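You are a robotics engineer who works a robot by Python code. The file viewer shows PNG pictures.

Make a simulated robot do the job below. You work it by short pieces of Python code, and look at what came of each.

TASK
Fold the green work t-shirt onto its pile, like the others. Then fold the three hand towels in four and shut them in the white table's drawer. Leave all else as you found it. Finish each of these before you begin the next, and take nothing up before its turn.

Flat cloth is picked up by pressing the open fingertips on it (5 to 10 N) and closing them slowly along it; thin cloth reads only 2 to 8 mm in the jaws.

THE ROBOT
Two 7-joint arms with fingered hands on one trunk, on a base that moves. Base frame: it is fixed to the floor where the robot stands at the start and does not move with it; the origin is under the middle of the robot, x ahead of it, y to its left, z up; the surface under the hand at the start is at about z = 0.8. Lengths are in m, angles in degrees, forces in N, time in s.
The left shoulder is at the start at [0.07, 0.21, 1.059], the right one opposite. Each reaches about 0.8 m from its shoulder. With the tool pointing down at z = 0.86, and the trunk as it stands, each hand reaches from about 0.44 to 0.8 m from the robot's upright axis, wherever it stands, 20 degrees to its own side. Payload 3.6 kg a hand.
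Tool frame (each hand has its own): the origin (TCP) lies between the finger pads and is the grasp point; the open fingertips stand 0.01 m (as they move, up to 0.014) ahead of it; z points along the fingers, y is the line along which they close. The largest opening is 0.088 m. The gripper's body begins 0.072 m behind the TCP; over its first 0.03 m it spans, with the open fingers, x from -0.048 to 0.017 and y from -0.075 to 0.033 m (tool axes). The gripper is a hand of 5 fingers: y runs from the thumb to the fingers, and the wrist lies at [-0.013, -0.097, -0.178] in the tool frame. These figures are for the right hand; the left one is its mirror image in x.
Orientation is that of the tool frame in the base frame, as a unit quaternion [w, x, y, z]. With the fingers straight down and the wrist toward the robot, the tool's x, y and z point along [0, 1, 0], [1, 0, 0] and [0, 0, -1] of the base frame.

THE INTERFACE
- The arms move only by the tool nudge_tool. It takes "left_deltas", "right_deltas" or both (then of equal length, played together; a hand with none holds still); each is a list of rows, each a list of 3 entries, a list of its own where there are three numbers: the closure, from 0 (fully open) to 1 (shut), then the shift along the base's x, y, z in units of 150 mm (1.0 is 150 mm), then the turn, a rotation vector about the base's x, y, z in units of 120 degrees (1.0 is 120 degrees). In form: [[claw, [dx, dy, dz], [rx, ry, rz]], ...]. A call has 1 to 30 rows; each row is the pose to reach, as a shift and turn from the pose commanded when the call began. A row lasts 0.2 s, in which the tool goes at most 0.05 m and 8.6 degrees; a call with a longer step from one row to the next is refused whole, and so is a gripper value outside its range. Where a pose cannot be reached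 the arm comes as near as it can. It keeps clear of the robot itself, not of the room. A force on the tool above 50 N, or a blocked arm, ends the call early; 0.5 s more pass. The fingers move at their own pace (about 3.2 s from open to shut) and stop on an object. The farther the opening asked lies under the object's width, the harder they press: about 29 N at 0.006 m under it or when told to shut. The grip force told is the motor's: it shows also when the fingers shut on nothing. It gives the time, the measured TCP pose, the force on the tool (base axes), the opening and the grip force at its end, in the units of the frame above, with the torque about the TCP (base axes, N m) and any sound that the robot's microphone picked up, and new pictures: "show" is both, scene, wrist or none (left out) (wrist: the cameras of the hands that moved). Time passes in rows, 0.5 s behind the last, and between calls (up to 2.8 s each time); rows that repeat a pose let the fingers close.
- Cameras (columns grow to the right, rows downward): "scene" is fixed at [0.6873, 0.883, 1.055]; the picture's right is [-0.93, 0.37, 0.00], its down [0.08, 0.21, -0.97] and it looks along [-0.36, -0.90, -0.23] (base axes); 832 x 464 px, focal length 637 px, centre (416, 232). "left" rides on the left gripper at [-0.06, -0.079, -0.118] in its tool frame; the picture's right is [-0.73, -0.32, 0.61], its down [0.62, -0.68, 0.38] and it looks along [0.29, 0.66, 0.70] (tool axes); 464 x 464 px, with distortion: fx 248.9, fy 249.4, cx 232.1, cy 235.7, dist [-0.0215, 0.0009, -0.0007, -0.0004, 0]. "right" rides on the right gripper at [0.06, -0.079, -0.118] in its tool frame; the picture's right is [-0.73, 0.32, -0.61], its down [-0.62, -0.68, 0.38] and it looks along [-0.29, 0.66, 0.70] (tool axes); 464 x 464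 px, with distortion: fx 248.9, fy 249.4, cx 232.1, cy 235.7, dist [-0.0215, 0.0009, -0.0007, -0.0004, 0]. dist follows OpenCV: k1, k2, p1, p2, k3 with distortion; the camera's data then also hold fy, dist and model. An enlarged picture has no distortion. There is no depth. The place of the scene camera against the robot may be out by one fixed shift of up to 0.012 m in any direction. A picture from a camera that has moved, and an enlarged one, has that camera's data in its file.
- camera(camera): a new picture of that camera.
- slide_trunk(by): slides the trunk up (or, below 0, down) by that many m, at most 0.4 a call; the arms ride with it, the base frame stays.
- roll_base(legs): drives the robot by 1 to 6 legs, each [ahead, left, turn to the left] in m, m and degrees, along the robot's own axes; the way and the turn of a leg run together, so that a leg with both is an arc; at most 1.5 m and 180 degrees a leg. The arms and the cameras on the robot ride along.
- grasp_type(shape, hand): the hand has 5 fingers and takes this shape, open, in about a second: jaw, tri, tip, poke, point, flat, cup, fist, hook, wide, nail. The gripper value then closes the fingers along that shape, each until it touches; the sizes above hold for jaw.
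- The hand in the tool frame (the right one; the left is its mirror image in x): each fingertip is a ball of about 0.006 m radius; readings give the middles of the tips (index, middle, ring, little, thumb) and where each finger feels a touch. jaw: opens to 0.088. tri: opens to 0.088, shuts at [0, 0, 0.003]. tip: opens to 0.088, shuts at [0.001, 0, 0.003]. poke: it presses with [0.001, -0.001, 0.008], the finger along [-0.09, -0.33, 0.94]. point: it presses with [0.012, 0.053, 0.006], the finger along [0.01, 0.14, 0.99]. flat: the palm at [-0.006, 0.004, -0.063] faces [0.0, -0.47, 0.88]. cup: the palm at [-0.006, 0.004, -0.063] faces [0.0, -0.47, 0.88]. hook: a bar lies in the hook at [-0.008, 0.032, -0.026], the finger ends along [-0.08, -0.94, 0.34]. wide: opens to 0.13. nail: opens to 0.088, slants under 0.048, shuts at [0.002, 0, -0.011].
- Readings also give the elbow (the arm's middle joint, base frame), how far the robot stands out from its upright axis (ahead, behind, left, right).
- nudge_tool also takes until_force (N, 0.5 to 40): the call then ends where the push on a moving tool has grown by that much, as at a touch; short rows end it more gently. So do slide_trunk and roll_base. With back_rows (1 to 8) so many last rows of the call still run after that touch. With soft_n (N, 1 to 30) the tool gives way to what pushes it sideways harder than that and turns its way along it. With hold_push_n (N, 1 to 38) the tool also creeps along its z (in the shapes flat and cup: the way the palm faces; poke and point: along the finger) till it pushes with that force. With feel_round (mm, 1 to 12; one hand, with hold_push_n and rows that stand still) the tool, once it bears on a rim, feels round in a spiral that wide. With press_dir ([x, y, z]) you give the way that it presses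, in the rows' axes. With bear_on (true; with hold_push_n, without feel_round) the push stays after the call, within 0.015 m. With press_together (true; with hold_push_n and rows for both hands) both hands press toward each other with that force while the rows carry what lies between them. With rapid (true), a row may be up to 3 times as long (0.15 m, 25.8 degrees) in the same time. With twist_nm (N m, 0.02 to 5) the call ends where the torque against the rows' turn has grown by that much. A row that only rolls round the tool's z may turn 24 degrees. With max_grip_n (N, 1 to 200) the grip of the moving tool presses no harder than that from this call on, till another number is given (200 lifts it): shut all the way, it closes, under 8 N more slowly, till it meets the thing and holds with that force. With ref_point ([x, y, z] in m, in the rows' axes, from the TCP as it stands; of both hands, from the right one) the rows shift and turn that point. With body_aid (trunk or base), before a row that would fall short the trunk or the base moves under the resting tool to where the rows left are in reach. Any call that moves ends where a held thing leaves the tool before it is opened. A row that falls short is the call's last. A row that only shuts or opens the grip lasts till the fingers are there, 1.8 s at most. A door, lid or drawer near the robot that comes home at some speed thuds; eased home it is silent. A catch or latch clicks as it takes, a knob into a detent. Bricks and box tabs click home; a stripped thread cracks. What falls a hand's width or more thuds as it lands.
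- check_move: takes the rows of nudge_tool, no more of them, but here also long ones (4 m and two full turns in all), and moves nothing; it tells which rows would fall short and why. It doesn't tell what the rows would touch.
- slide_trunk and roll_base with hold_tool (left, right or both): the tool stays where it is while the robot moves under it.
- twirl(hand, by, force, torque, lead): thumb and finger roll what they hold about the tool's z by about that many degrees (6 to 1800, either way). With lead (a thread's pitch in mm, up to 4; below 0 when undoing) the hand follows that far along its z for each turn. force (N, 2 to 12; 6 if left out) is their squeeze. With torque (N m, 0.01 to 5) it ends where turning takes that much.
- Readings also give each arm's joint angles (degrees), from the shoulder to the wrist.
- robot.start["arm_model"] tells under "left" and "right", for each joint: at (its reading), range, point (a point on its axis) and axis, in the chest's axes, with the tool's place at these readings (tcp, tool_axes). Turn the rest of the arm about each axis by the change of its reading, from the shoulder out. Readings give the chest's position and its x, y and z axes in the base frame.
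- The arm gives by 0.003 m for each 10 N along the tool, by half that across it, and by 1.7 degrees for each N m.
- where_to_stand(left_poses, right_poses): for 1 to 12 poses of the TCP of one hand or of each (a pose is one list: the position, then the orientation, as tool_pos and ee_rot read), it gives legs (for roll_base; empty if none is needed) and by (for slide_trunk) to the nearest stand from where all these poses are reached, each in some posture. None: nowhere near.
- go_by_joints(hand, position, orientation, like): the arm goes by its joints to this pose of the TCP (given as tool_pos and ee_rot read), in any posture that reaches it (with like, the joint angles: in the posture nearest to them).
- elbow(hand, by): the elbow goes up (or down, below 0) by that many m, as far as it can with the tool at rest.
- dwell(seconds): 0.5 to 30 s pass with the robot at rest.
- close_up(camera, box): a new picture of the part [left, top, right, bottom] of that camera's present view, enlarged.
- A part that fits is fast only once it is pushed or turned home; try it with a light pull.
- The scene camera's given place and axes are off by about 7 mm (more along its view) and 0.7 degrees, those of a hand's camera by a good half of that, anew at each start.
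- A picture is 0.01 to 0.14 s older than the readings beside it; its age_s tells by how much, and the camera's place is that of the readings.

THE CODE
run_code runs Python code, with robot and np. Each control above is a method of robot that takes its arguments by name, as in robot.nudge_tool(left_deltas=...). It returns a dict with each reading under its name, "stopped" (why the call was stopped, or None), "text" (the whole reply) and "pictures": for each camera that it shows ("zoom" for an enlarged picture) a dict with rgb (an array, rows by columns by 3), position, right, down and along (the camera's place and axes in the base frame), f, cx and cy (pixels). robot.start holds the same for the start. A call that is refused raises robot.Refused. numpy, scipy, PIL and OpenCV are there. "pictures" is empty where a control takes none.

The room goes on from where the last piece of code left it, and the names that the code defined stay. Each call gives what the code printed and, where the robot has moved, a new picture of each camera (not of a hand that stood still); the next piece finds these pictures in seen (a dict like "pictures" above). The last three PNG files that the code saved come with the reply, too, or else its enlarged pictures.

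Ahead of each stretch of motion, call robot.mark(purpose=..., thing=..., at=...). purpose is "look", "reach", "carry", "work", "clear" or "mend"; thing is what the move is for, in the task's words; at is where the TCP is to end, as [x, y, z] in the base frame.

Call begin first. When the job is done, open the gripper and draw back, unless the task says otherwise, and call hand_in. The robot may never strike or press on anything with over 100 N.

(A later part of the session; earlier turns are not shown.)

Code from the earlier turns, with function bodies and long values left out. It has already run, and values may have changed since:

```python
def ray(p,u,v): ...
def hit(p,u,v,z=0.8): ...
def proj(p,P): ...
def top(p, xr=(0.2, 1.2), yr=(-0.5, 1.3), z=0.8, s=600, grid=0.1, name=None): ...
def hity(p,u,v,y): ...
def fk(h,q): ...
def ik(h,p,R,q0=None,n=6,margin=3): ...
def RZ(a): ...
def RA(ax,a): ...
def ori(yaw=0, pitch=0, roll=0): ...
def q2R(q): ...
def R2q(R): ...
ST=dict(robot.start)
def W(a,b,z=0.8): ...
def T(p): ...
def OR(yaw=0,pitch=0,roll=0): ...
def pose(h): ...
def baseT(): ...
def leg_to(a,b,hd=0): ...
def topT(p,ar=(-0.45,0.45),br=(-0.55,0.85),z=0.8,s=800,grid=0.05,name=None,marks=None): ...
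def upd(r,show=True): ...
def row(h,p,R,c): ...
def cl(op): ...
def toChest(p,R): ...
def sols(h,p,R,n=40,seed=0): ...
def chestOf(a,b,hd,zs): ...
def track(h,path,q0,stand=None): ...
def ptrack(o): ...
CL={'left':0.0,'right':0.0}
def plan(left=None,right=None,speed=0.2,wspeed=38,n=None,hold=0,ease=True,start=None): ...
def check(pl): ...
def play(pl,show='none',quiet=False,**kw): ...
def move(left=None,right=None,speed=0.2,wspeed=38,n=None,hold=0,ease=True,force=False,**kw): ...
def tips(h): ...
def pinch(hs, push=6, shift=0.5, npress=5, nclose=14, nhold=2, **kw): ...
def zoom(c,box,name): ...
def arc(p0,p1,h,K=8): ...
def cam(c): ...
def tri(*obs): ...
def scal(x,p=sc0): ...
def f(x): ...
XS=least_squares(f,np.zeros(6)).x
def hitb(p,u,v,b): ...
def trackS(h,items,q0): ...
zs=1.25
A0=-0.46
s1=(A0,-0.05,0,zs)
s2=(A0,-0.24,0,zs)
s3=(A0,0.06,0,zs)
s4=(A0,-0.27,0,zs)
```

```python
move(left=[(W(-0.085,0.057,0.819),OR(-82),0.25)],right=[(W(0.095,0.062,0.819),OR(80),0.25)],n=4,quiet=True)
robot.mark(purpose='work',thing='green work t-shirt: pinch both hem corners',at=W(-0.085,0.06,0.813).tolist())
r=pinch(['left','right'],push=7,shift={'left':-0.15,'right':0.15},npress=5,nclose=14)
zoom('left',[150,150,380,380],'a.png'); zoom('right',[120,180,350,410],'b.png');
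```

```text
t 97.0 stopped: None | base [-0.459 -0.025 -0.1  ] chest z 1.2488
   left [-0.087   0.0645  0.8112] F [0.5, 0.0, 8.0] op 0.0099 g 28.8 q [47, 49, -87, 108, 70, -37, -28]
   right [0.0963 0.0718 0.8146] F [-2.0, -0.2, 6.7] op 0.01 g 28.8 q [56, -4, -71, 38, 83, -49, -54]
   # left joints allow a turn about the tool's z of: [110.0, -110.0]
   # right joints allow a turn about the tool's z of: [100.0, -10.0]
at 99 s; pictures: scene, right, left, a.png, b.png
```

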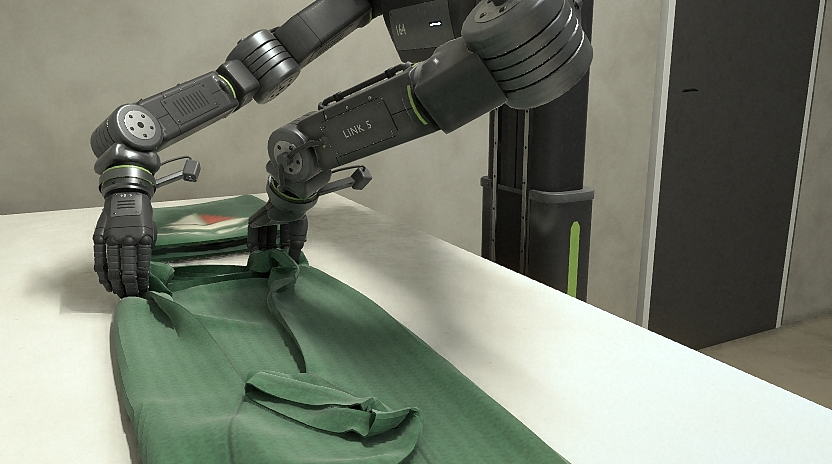

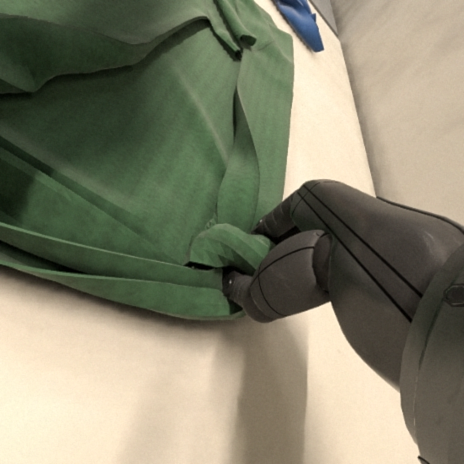

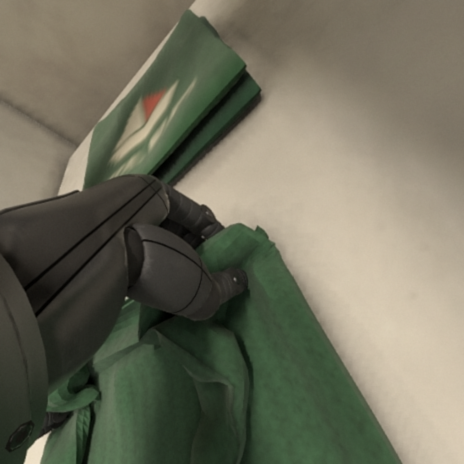

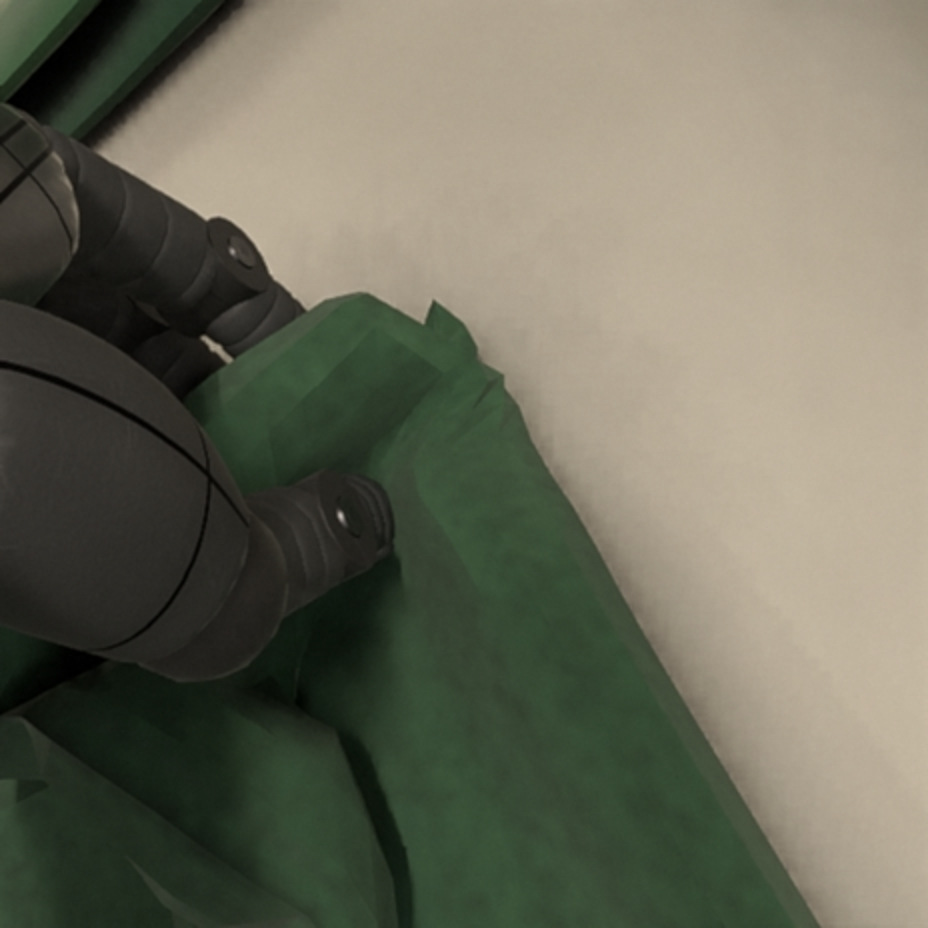

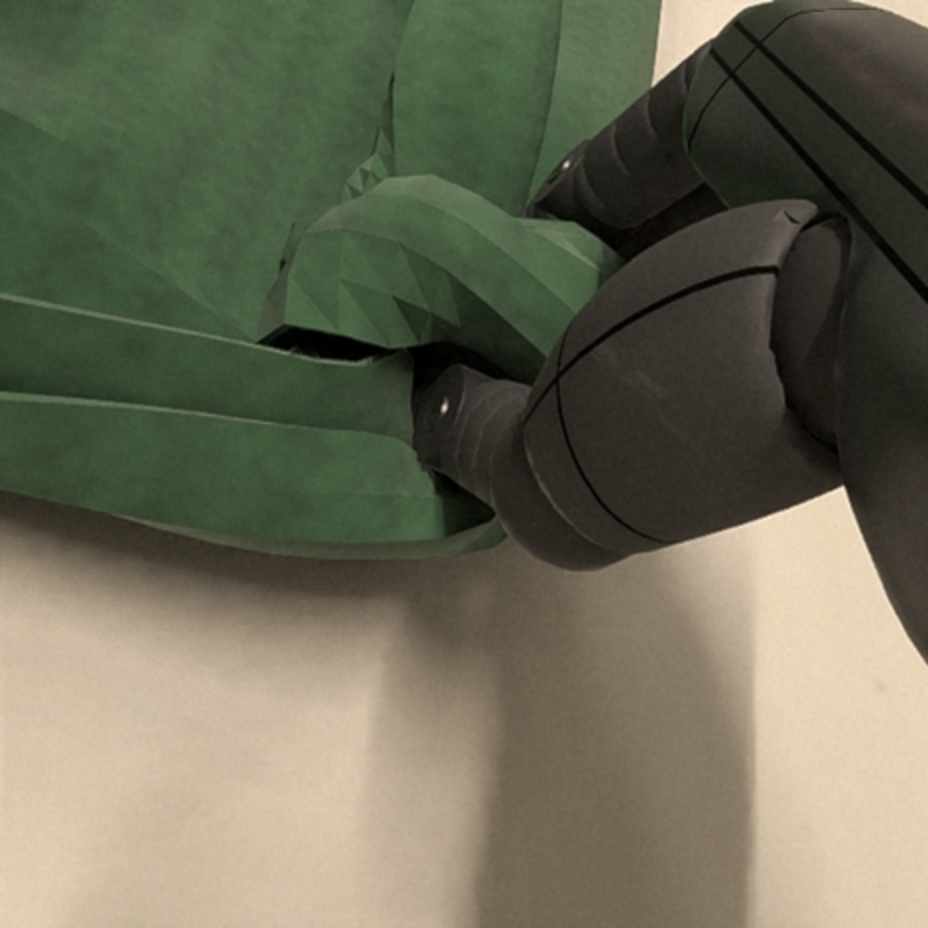

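```python
print(T(pose('left')[0]).round(3), T(pose('right')[0]).round(3), CL)
robot.mark(purpose='carry',thing='green work t-shirt: hem half onto its pile',at=W(-0.10,-0.35,0.86).tolist())
r=move(left=[(W(-0.09,0.055,0.86),OR(-82),1),(W(-0.097,0.0,0.95),OR(-82),1),(W(-0.105,-0.07,1.0),OR(-82),1)],
       right=[(W(0.095,0.06,0.86),OR(80),1),(W(0.089,0.003,0.95),OR(80),1),(W(0.082,-0.068,1.0),OR(80),1)],speed=0.15)
```

```text
[-0.087  0.064  0.811] [0.096 0.072 0.815] {'left': 1.0, 'right': 1.0}
t 101.5 stopped: None | base [-0.459 -0.025 -0.1  ] chest z 1.2505
   left [-0.1051 -0.07    0.9967] F [0.3, 0.9, -0.7] op 0.0095 g 28.6 q [64, 30, -78, 124, 65, -65, 8]
   right [ 0.0825 -0.0703  0.9969] F [-0.3, 0.1, -1.0] op 0.0088 g 28.8 q [67, 32, -70, 86, 89, -64, -33]
   # left joints allow a turn about the tool's z of: [140.0, -150.0]
   # right joints allow a turn about the tool's z of: [160.0, -50.0]
at 102 s; pictures: scene, right, left
```

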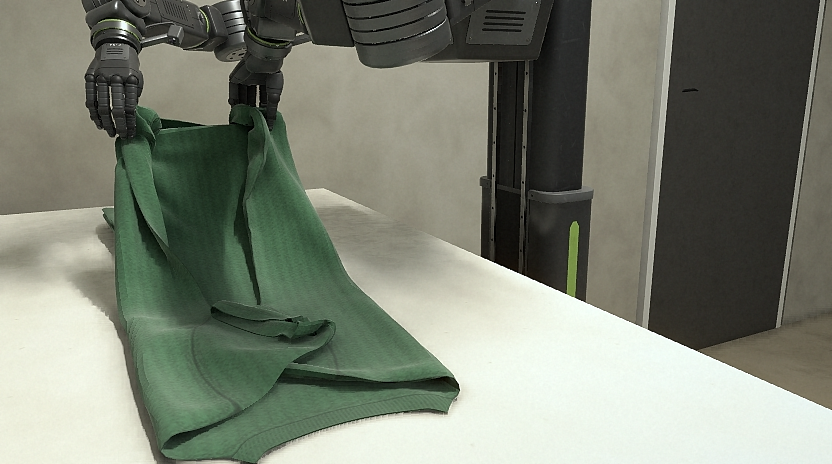

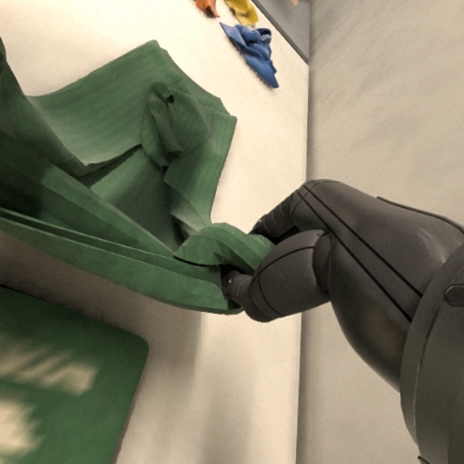

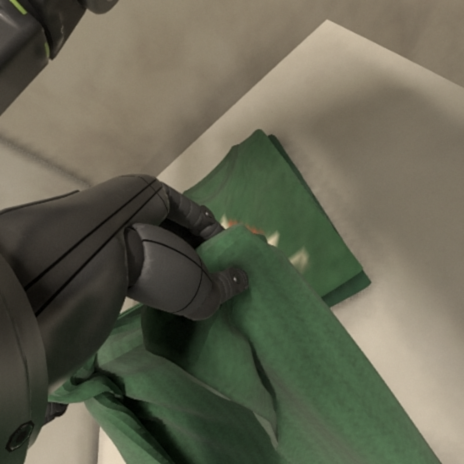

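```python
pL=cam('left'); pR=cam('right')
print('pile corners',[T(hit(pL,u,v,z)).round(3) for u,v,z in [(260,130,0.835),(362,270,0.83),(371,282,0.81),(272,135,0.815)]],T(hit(pR,147,340,0.83)).round(3))
print('table end',T(hit(pL,328,20,0.8)).round(3))
robot.mark(purpose='carry',thing='green work t-shirt: hem half onto its pile',at=W(-0.098,-0.35,0.86).tolist())
upd(robot.roll_base(legs=[leg_to(-0.462,-0.205)]))
r=move(left=[(W(-0.104,-0.305,0.96),OR(-82),1),(W(-0.099,-0.34,0.905),OR(-82),1),(W(-0.097,-0.35,0.868),OR(-82),1)],
       right=[(W(0.084,-0.302,0.96),OR(80),1),(W(0.089,-0.335,0.905),OR(80),1),(W(0.091,-0.343,0.868),OR(80),1)],speed=0.12)
topT(cam('left'),ar=(-0.3,0.3),br=(-0.6,0.1),z=0.84,s=1300,name='a.png')
topT(cam('right'),ar=(-0.3,0.3),br=(-0.5,0.4),z=0.82,s=1100,name='b.png')
```

```text
pile corners [array([-0.145, -0.416,  0.835]), array([-0.163, -0.102,  0.83 ]), array([-0.163, -0.092,  0.81 ]), array([-0.157, -0.409,  0.815])] [ 0.102 -0.085  0.83 ]
table end [-0.377 -0.622  0.8  ]
t 104.0 stopped: None | base [-0.46  -0.204 -0.1  ] chest z 1.2505
   left [-0.1071 -0.2449  0.9966] F [0.7, 0.4, -0.7] op 0.0095 g 29.0 q [64, 30, -78, 124, 65, -65, 8]
   right [ 0.0801 -0.2451  0.9969] F [-0.3, -0.5, -0.3] op 0.0088 g 29.1 q [67, 32, -70, 86, 89, -64, -33]
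t 107.0 stopped: None | base [-0.46  -0.204 -0.1  ] chest z 1.2508
   left [-0.0971 -0.3502  0.8684] F [0.0, 0.6, 0.2] op 0.0095 g 29.0 q [53, 10, -87, 97, 51, -53, 4]
   right [ 0.0907 -0.3432  0.8679] F [-0.5, -0.1, 0.6] op 0.0088 g 29.3 q [55, 36, -68, 72, 95, -58, -59]
   # left joints allow a turn about the tool's z of: [100.0, -50.0]
   # right joints allow a turn about the tool's z of: [100.0, -40.0]
at 107 s; pictures: scene, right, left, a.png, b.png
```

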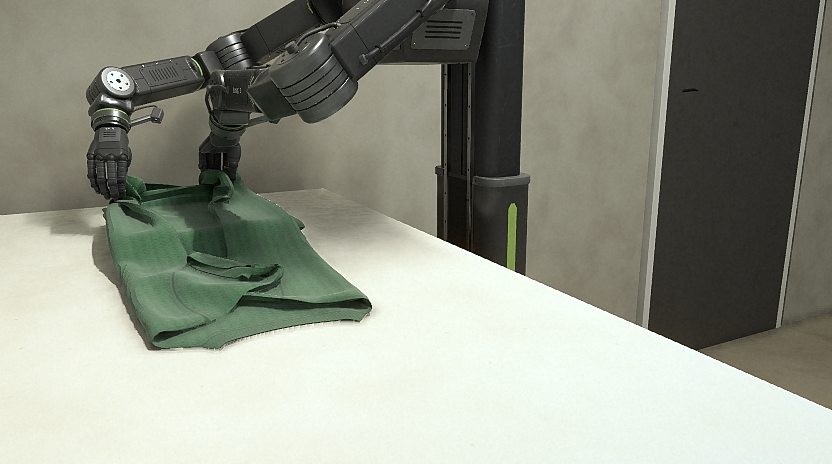

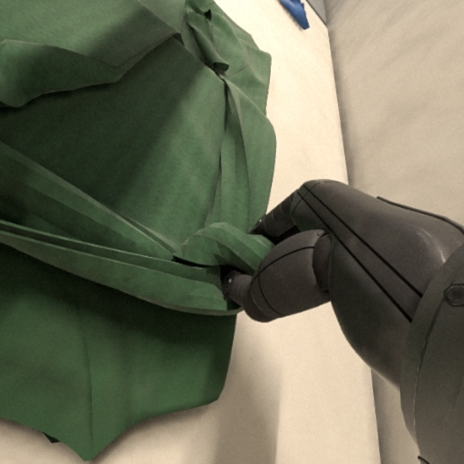

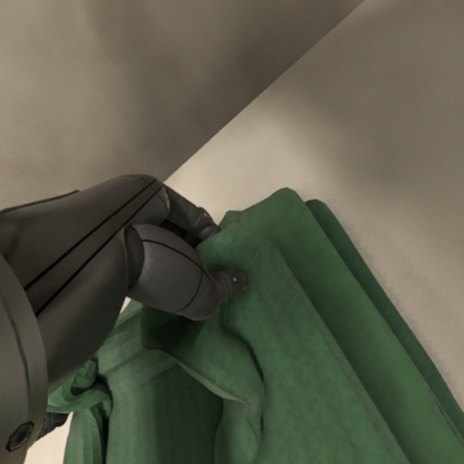

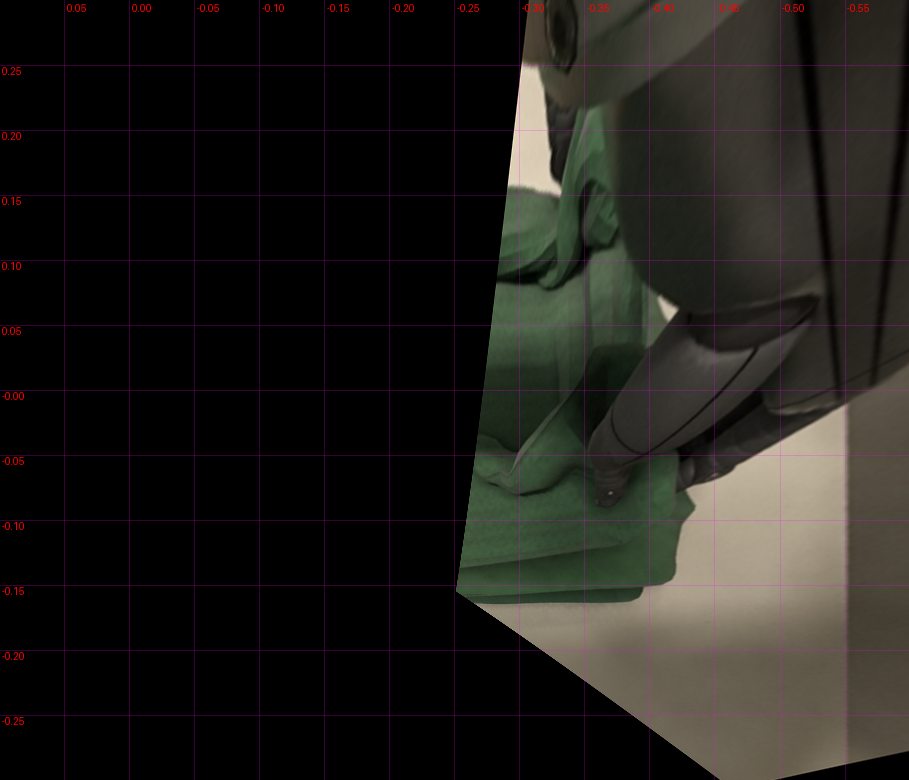

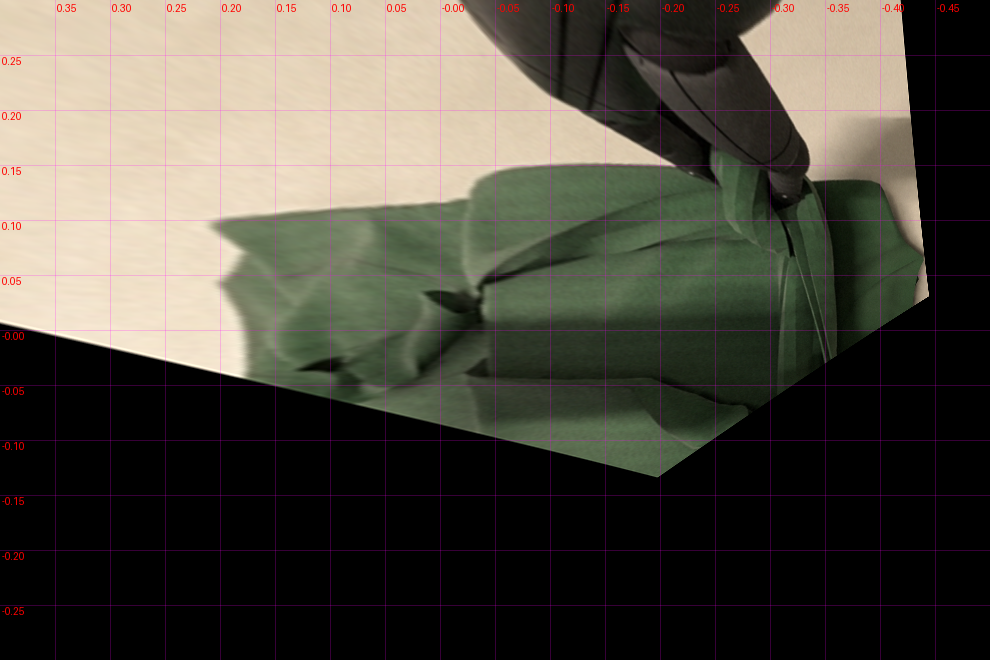

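```python
move(left=[(W(-0.099,-0.349,0.852),OR(-82),1)],right=[(W(0.091,-0.342,0.852),OR(80),1)],n=3,quiet=True)
print(ST['left_wrist_force'],ST['right_wrist_force'])
robot.mark(purpose='clear',thing='green work t-shirt hem',at=W(-0.10,-0.36,0.95).tolist())
move(left=[(W(-0.098,-0.38,0.851),OR(-82),0.2)],right=[(W(0.089,-0.373,0.851),OR(80),0.2)],n=13,ease=False,quiet=True)
print(ST['left_wrist_force'],ST['right_wrist_force'])
r=move(left=[(W(-0.098,-0.385,0.89),OR(-82),0.2),(W(-0.11,-0.33,0.94),OR(-82),0.25),(W(-0.12,-0.2,0.95),OR(-82),0.3)],right=[(W(0.089,-0.378,0.89),OR(80),0.2),(W(0.085,-0.33,0.94),OR(80),0.25),(W(0.08,-0.2,0.95),OR(80),0.3)],speed=0.2)
topT(cam('left'),ar=(-0.3,0.3),br=(-0.6,0.1),z=0.845,s=1300,name='a.png')
topT(cam('right'),ar=(-0.3,0.3),br=(-0.5,0.4),z=0.808,s=1100,name='b.png')
zoom('scene',[80,170,400,360],'c.png');
```

```text
[1.1, 0.7, 2.0] [-0.2, -1.6, 6.8]
[0.6, 1.7, 2.8] [-1.6, -2.8, 8.7]
t 115.2 stopped: None | base [-0.46  -0.204 -0.1  ] chest z 1.2496
   left [-0.1193 -0.2     0.9489] F [0.2, 0.5, -0.4] op 0.0588 g 0.0 q [57, 40, -80, 128, 61, -58, 2]
   right [ 0.0804 -0.1996  0.9459] F [-0.2, -0.8, -0.2] op 0.0614 g 0.1 q [65, 24, -73, 80, 85, -60, -32]
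   # left joints allow a turn about the tool's z of: [190.0, -40.0]
   # right joints allow a turn about the tool's z of: [160.0, -50.0]
at 115 s; pictures: scene, right, left, a.png, b.png, c.png
```

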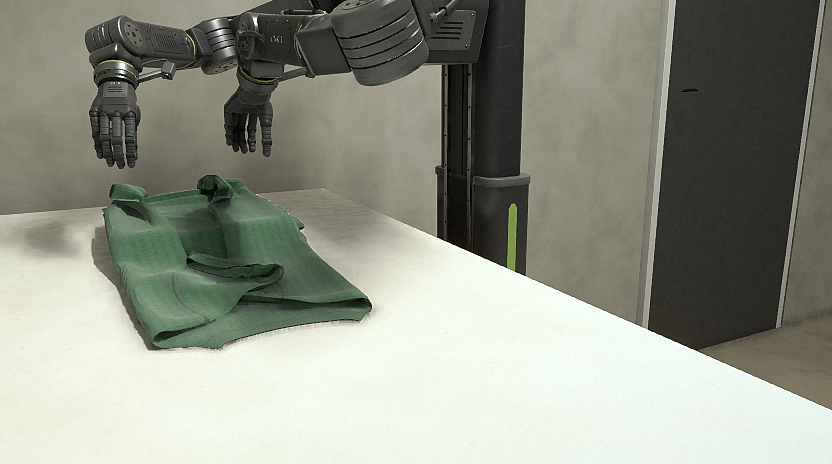

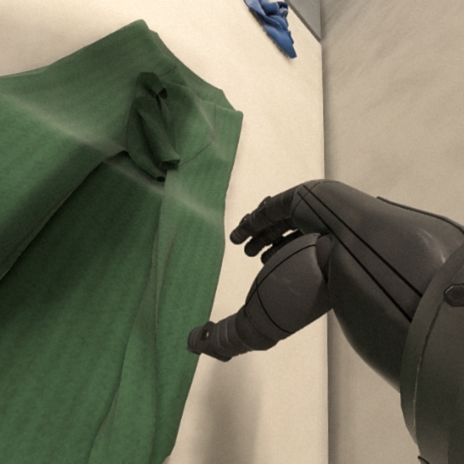

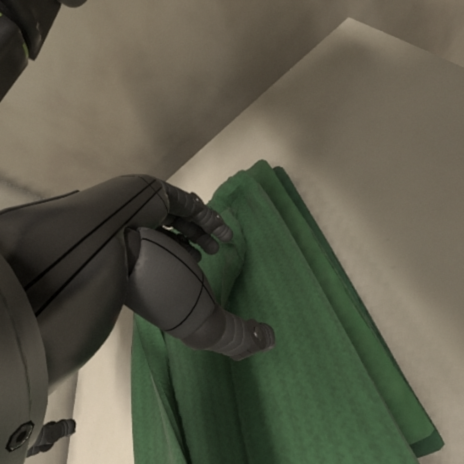

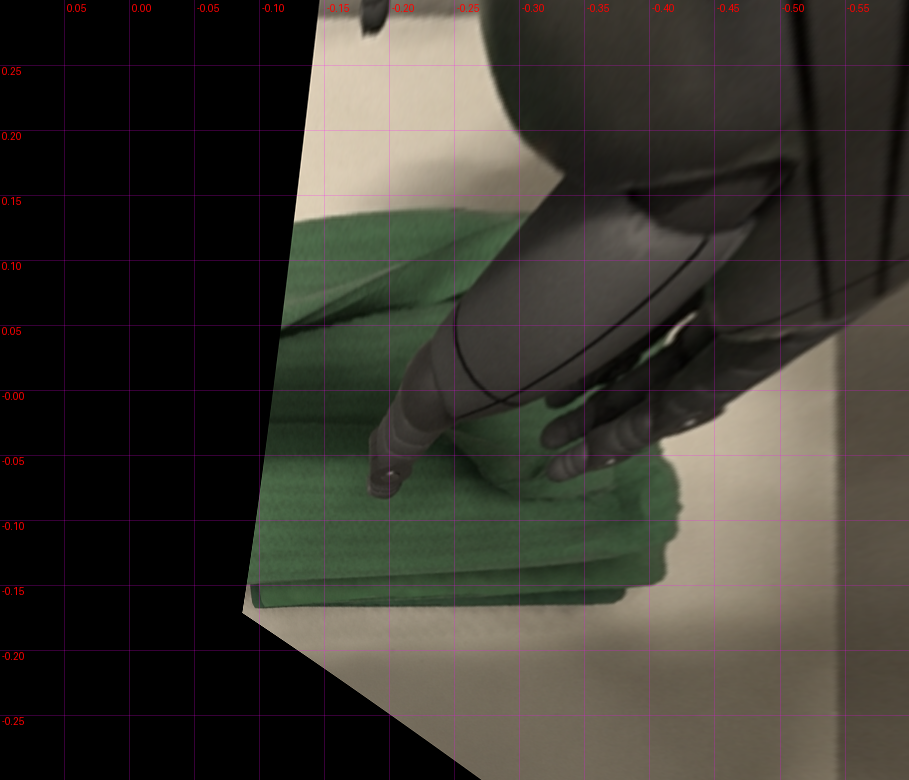

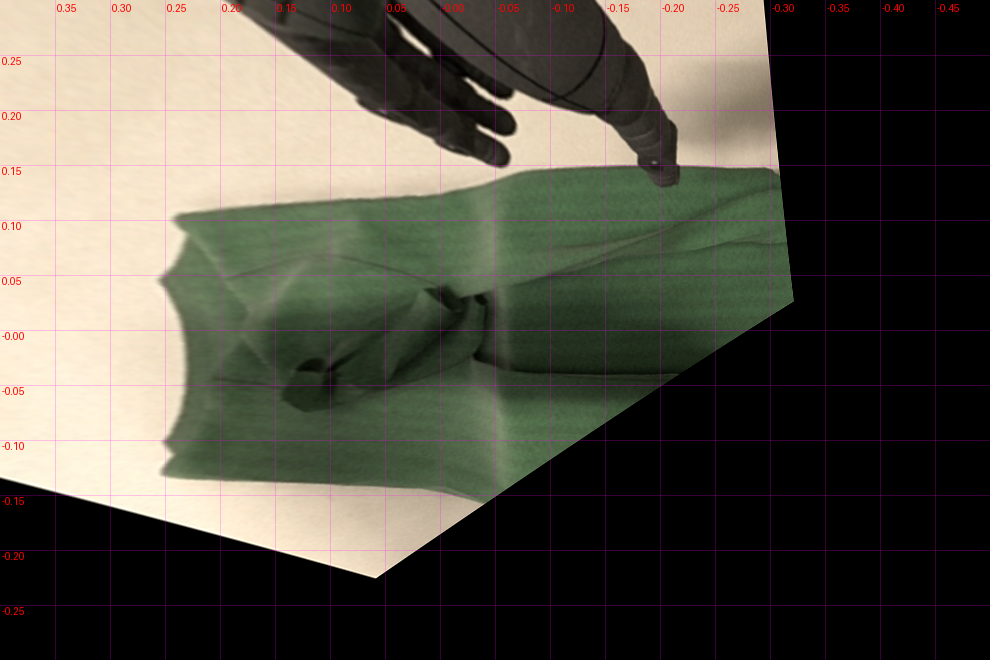

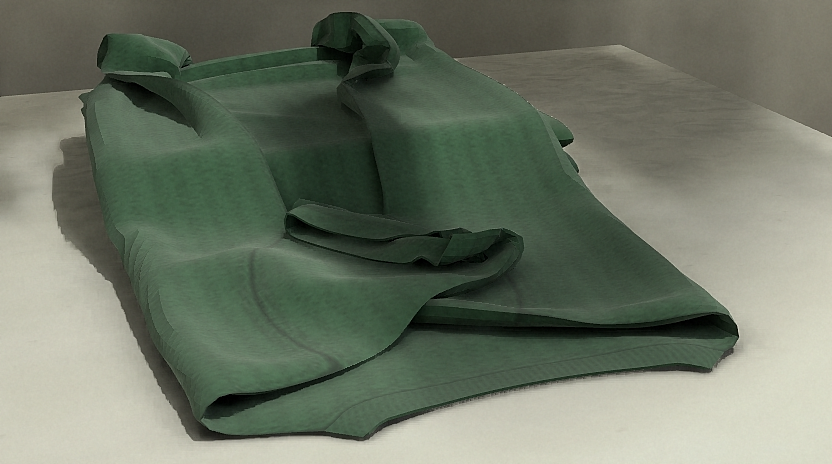

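```python
zh=zoom('scene',[100,160,260,250],'a.png'); zl=zoom('left',[170,140,330,300],'b.png')
q=scal(XS,zh)
for nm,u,v in [('far lump top',110,125),('far lump right',230,165),('near lump top',590,82),('near lump left',510,110),('hem ridge',380,170)]:
    print(nm,[hitb(q,u,v,b).round(3) for b in (-0.33,-0.37)])
```

```text
far lump top [array([ 0.099, -0.33 ,  0.886]), array([ 0.098, -0.37 ,  0.881])]
far lump right [array([ 0.063, -0.33 ,  0.87 ]), array([ 0.06 , -0.37 ,  0.863])]
near lump top [array([-0.059, -0.33 ,  0.89 ]), array([-0.066, -0.37 ,  0.885])]
near lump left [array([-0.031, -0.33 ,  0.882]), array([-0.037, -0.37 ,  0.876])]
hem ridge [array([ 0.015, -0.33 ,  0.864]), array([ 0.01 , -0.37 ,  0.858])]
at 115 s; pictures: a.png, b.png
```

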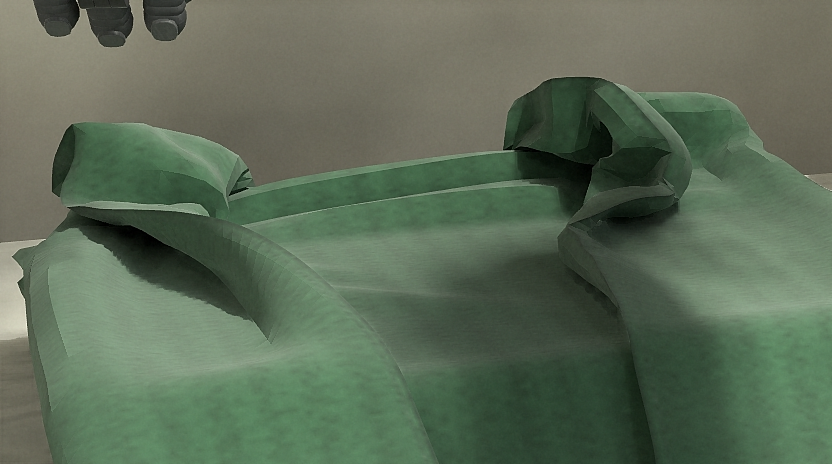

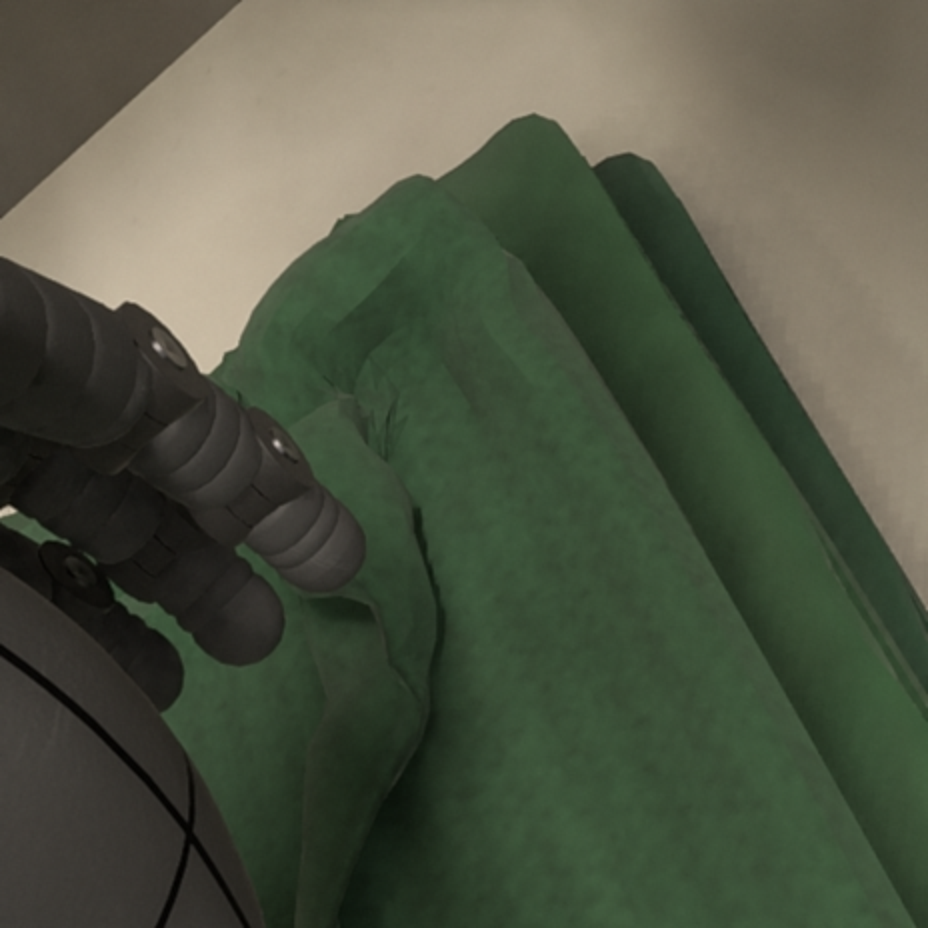

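```python
robot.mark(purpose='work',thing='green work t-shirt: smooth the hem corners',at=W(-0.07,-0.44,0.862).tolist())
r=move(left=[(W(-0.085,-0.235,0.885),OR(-82),0.55),(W(-0.075,-0.275,0.862),OR(-82),0.65),(W(-0.072,-0.36,0.861),OR(-82),0.65),(W(-0.07,-0.435,0.862),OR(-82),0.65),(W(-0.075,-0.45,0.9),OR(-82),0.6),(W(-0.1,-0.36,0.955),OR(-82),0.45),(W(-0.14,-0.22,0.96),OR(-82),0.35)],
       right=[(W(0.08,-0.235,0.885),OR(80),0.55),(W(0.08,-0.275,0.864),OR(80),0.65),(W(0.08,-0.36,0.863),OR(80),0.65),(W(0.08,-0.435,0.864),OR(80),0.65),(W(0.08,-0.45,0.9),OR(80),0.6),(W(0.08,-0.36,0.955),OR(80),0.45),(W(0.075,-0.22,0.96),OR(80),0.35)],speed=0.13)
zh=zoom('scene',[100,160,260,250],'a.png')
topT(cam('left'),ar=(-0.3,0.3),br=(-0.6,0.1),z=0.845,s=1300,name='b.png')
topT(cam('right'),ar=(-0.3,0.3),br=(-0.5,0.4),z=0.808,s=1100,name='c.png');
```

```text
t 120.9 stopped: None | base [-0.46  -0.204 -0.1  ] chest z 1.2507
   left [-0.1407 -0.22    0.9604] F [0.3, 0.1, -0.2] op 0.0576 g 0.1 q [60, 37, -84, 131, 57, -59, 11]
   right [ 0.0745 -0.2201  0.9601] F [-0.1, -0.7, 0.2] op 0.0568 g 0.0 q [64, 28, -71, 84, 85, -61, -32]
   # left joints allow a turn about the tool's z of: [200.0, -40.0]
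   # right joints allow a turn about the tool's z of: [160.0, -50.0]
at 121 s; pictures: scene, right, left, a.png, b.png, c.png
```

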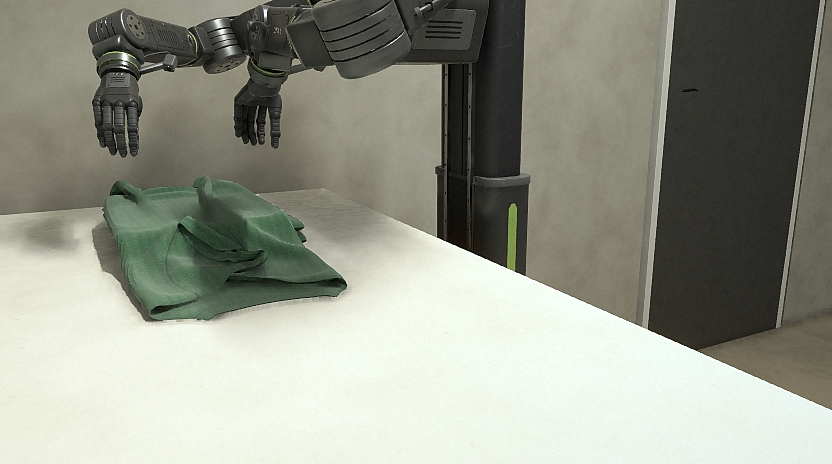

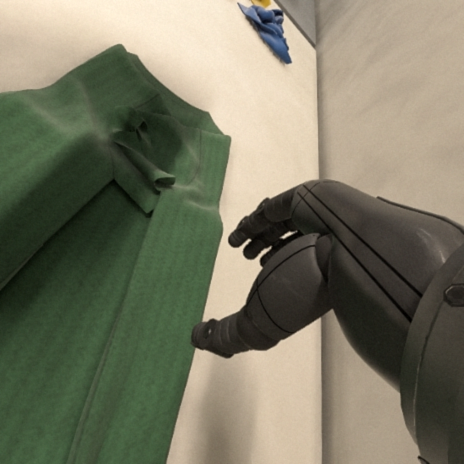

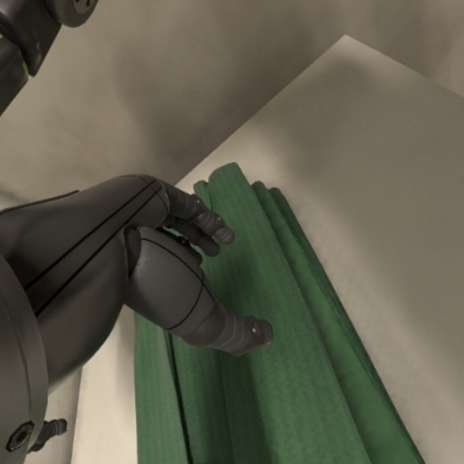

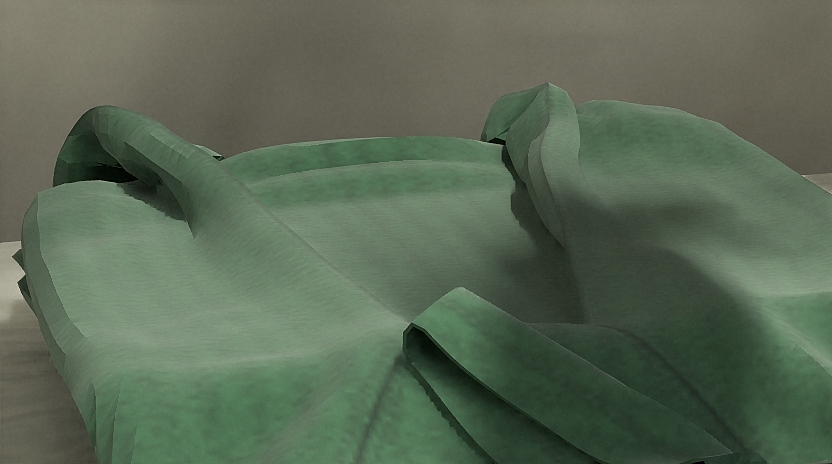

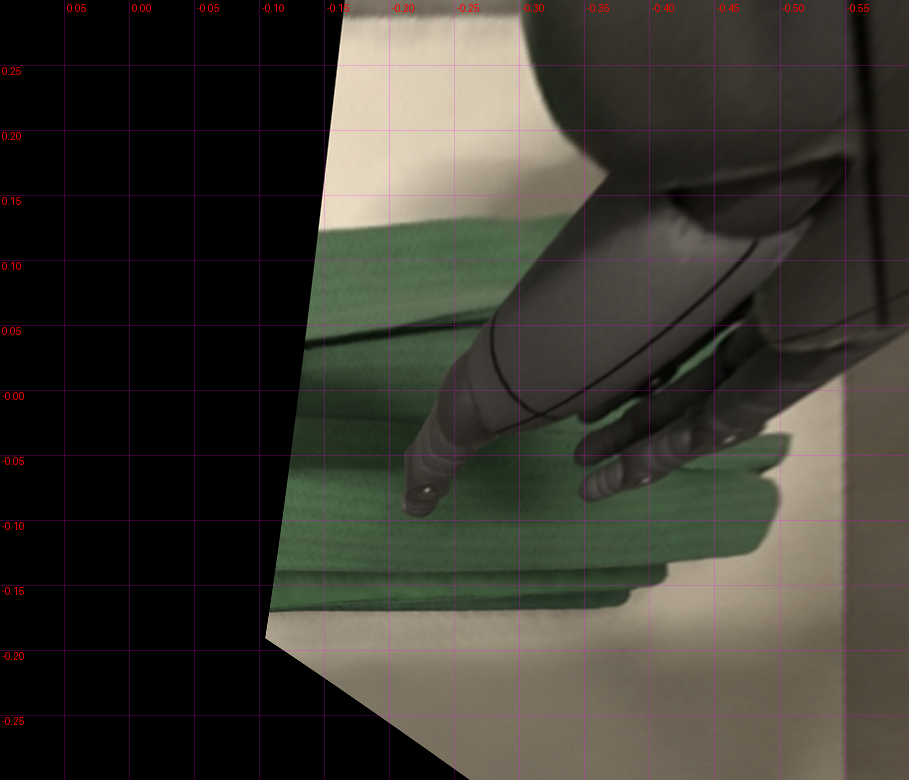

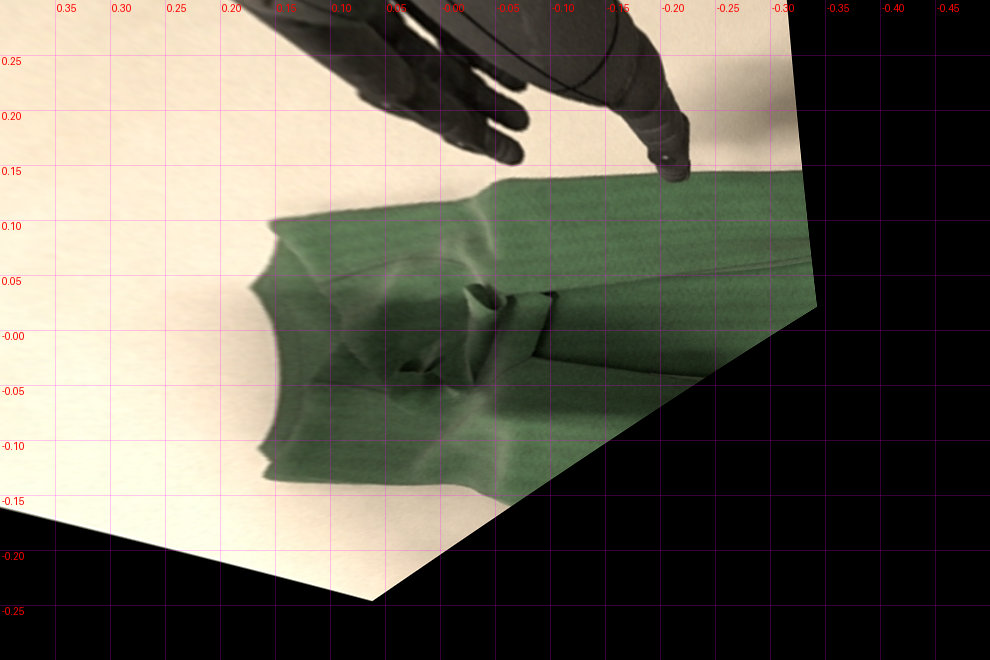

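```python
robot.mark(purpose='reach',thing='green work t-shirt, both shoulder corners',at=W(-0.118,0.14,0.815).tolist())
upd(robot.roll_base(legs=[leg_to(-0.465,0.10)]),False)
r=move(left=[(W(-0.122,0.13,0.89),OR(-85),0.45),(W(-0.118,0.14,0.85),OR(-86),0.5)],right=[(W(0.077,0.125,0.89),OR(84),0.45),(W(0.078,0.133,0.85),OR(86),0.5)],speed=0.15)
topT(cam('left'),ar=(-0.2,0.2),br=(-0.05,0.3),z=0.808,s=2000,name='a.png',marks=list(tips('left'))+list(tips('right')))
topT(cam('right'),ar=(-0.2,0.2),br=(-0.05,0.3),z=0.808,s=2000,name='b.png',marks=list(tips('left'))+list(tips('right')))
```

```text
t 125.5 stopped: None | base [-0.47   0.095  0.   ] chest z 1.2507
   left [-0.1182  0.1422  0.8507] F [0.2, 0.6, 0.1] op 0.0439 g 0.1 q [52, 46, -90, 116, 64, -42, -16]
   right [0.0778 0.1354 0.8505] F [-0.3, -0.3, -0.2] op 0.0432 g 0.1 q [56, 11, -72, 59, 86, -55, -52]
   # left joints allow a turn about the tool's z of: [200.0, -70.0]
   # right joints allow a turn about the tool's z of: [150.0, -30.0]
at 125 s; pictures: scene, right, left, a.png, b.png
```

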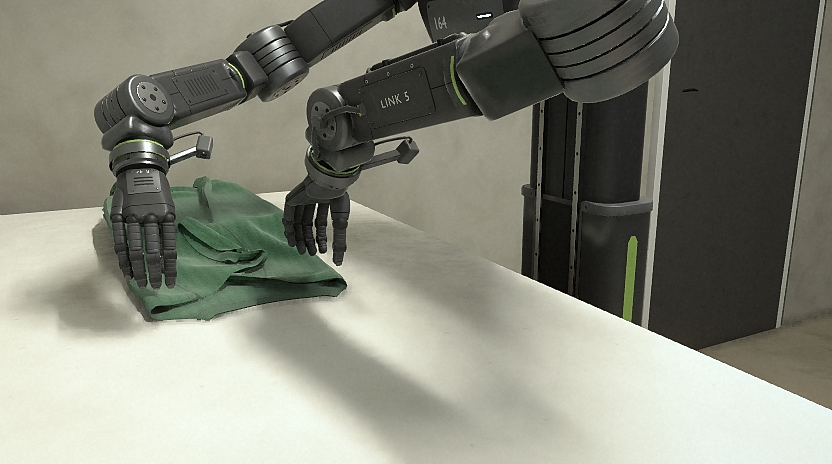

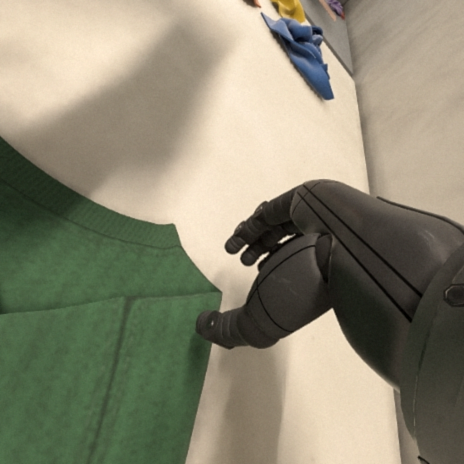

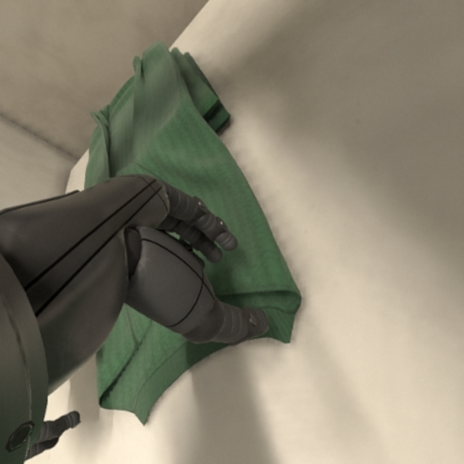

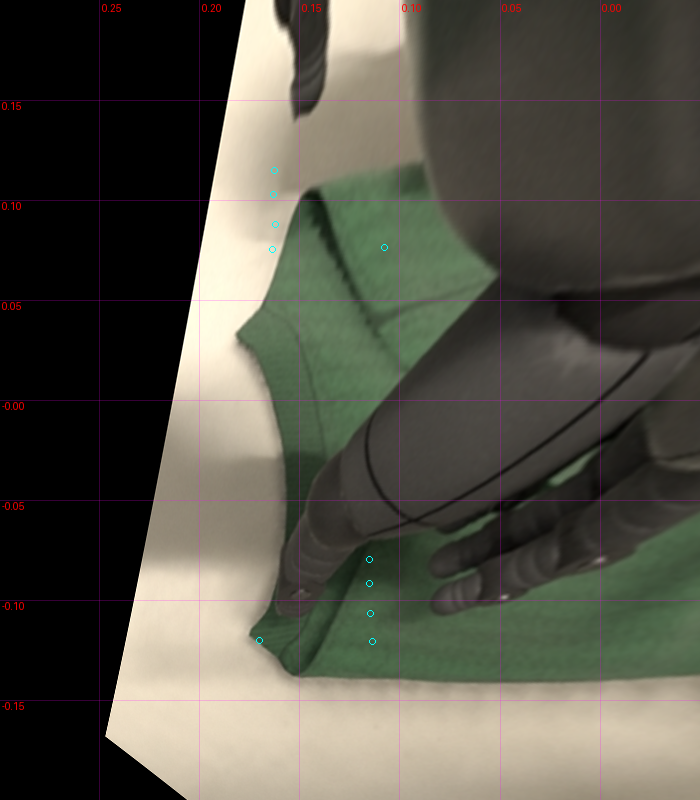

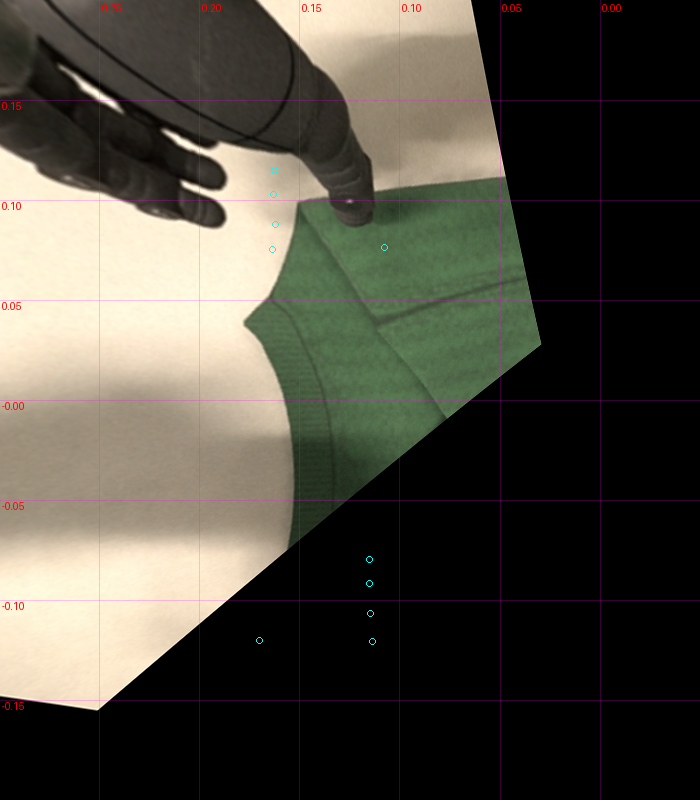

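```python
move(left=[(W(-0.117,0.142,0.816),OR(-86),0.5)],right=[(W(0.076,0.133,0.816),OR(86),0.5)],n=4,quiet=True)
robot.mark(purpose='work',thing='green work t-shirt: pinch both shoulder corners',at=W(-0.117,0.14,0.812).tolist())
r=pinch(['left','right'],push=7,shift={'left':0.0,'right':0.0},npress=5,nclose=10,max_grip_n=16)
zoom('left',[150,170,380,400],'a.png'); zoom('right',[120,150,350,380],'b.png'); zoom('scene',[110,220,370,365],'c.png');
```

```text
t 129.4 stopped: stopped in row 7 (left hand): the held thing left the tool; the commanded pose is now the measured one | base [-0.47   0.096  0.   ] chest z 1.2507
   left [-0.117   0.1407  0.8136] F [-0.1, 1.7, 3.9] op 0.0338 g 0.0 q [50, 43, -92, 110, 63, -38, -21]
   right [0.0762 0.1333 0.811 ] F [-0.7, -0.3, 3.2] op 0.0214 g 7.5 q [53, 8, -71, 51, 86, -53, -59]
   # left joints allow a turn about the tool's z of: [190.0, -80.0]
   # right joints allow a turn about the tool's z of: [110.0, -20.0]
   # stopped in row 7 (left hand): the held thing left the tool; the commanded pose is now the measured one
at 130 s; pictures: scene, right, left, a.png, b.png, c.png
```

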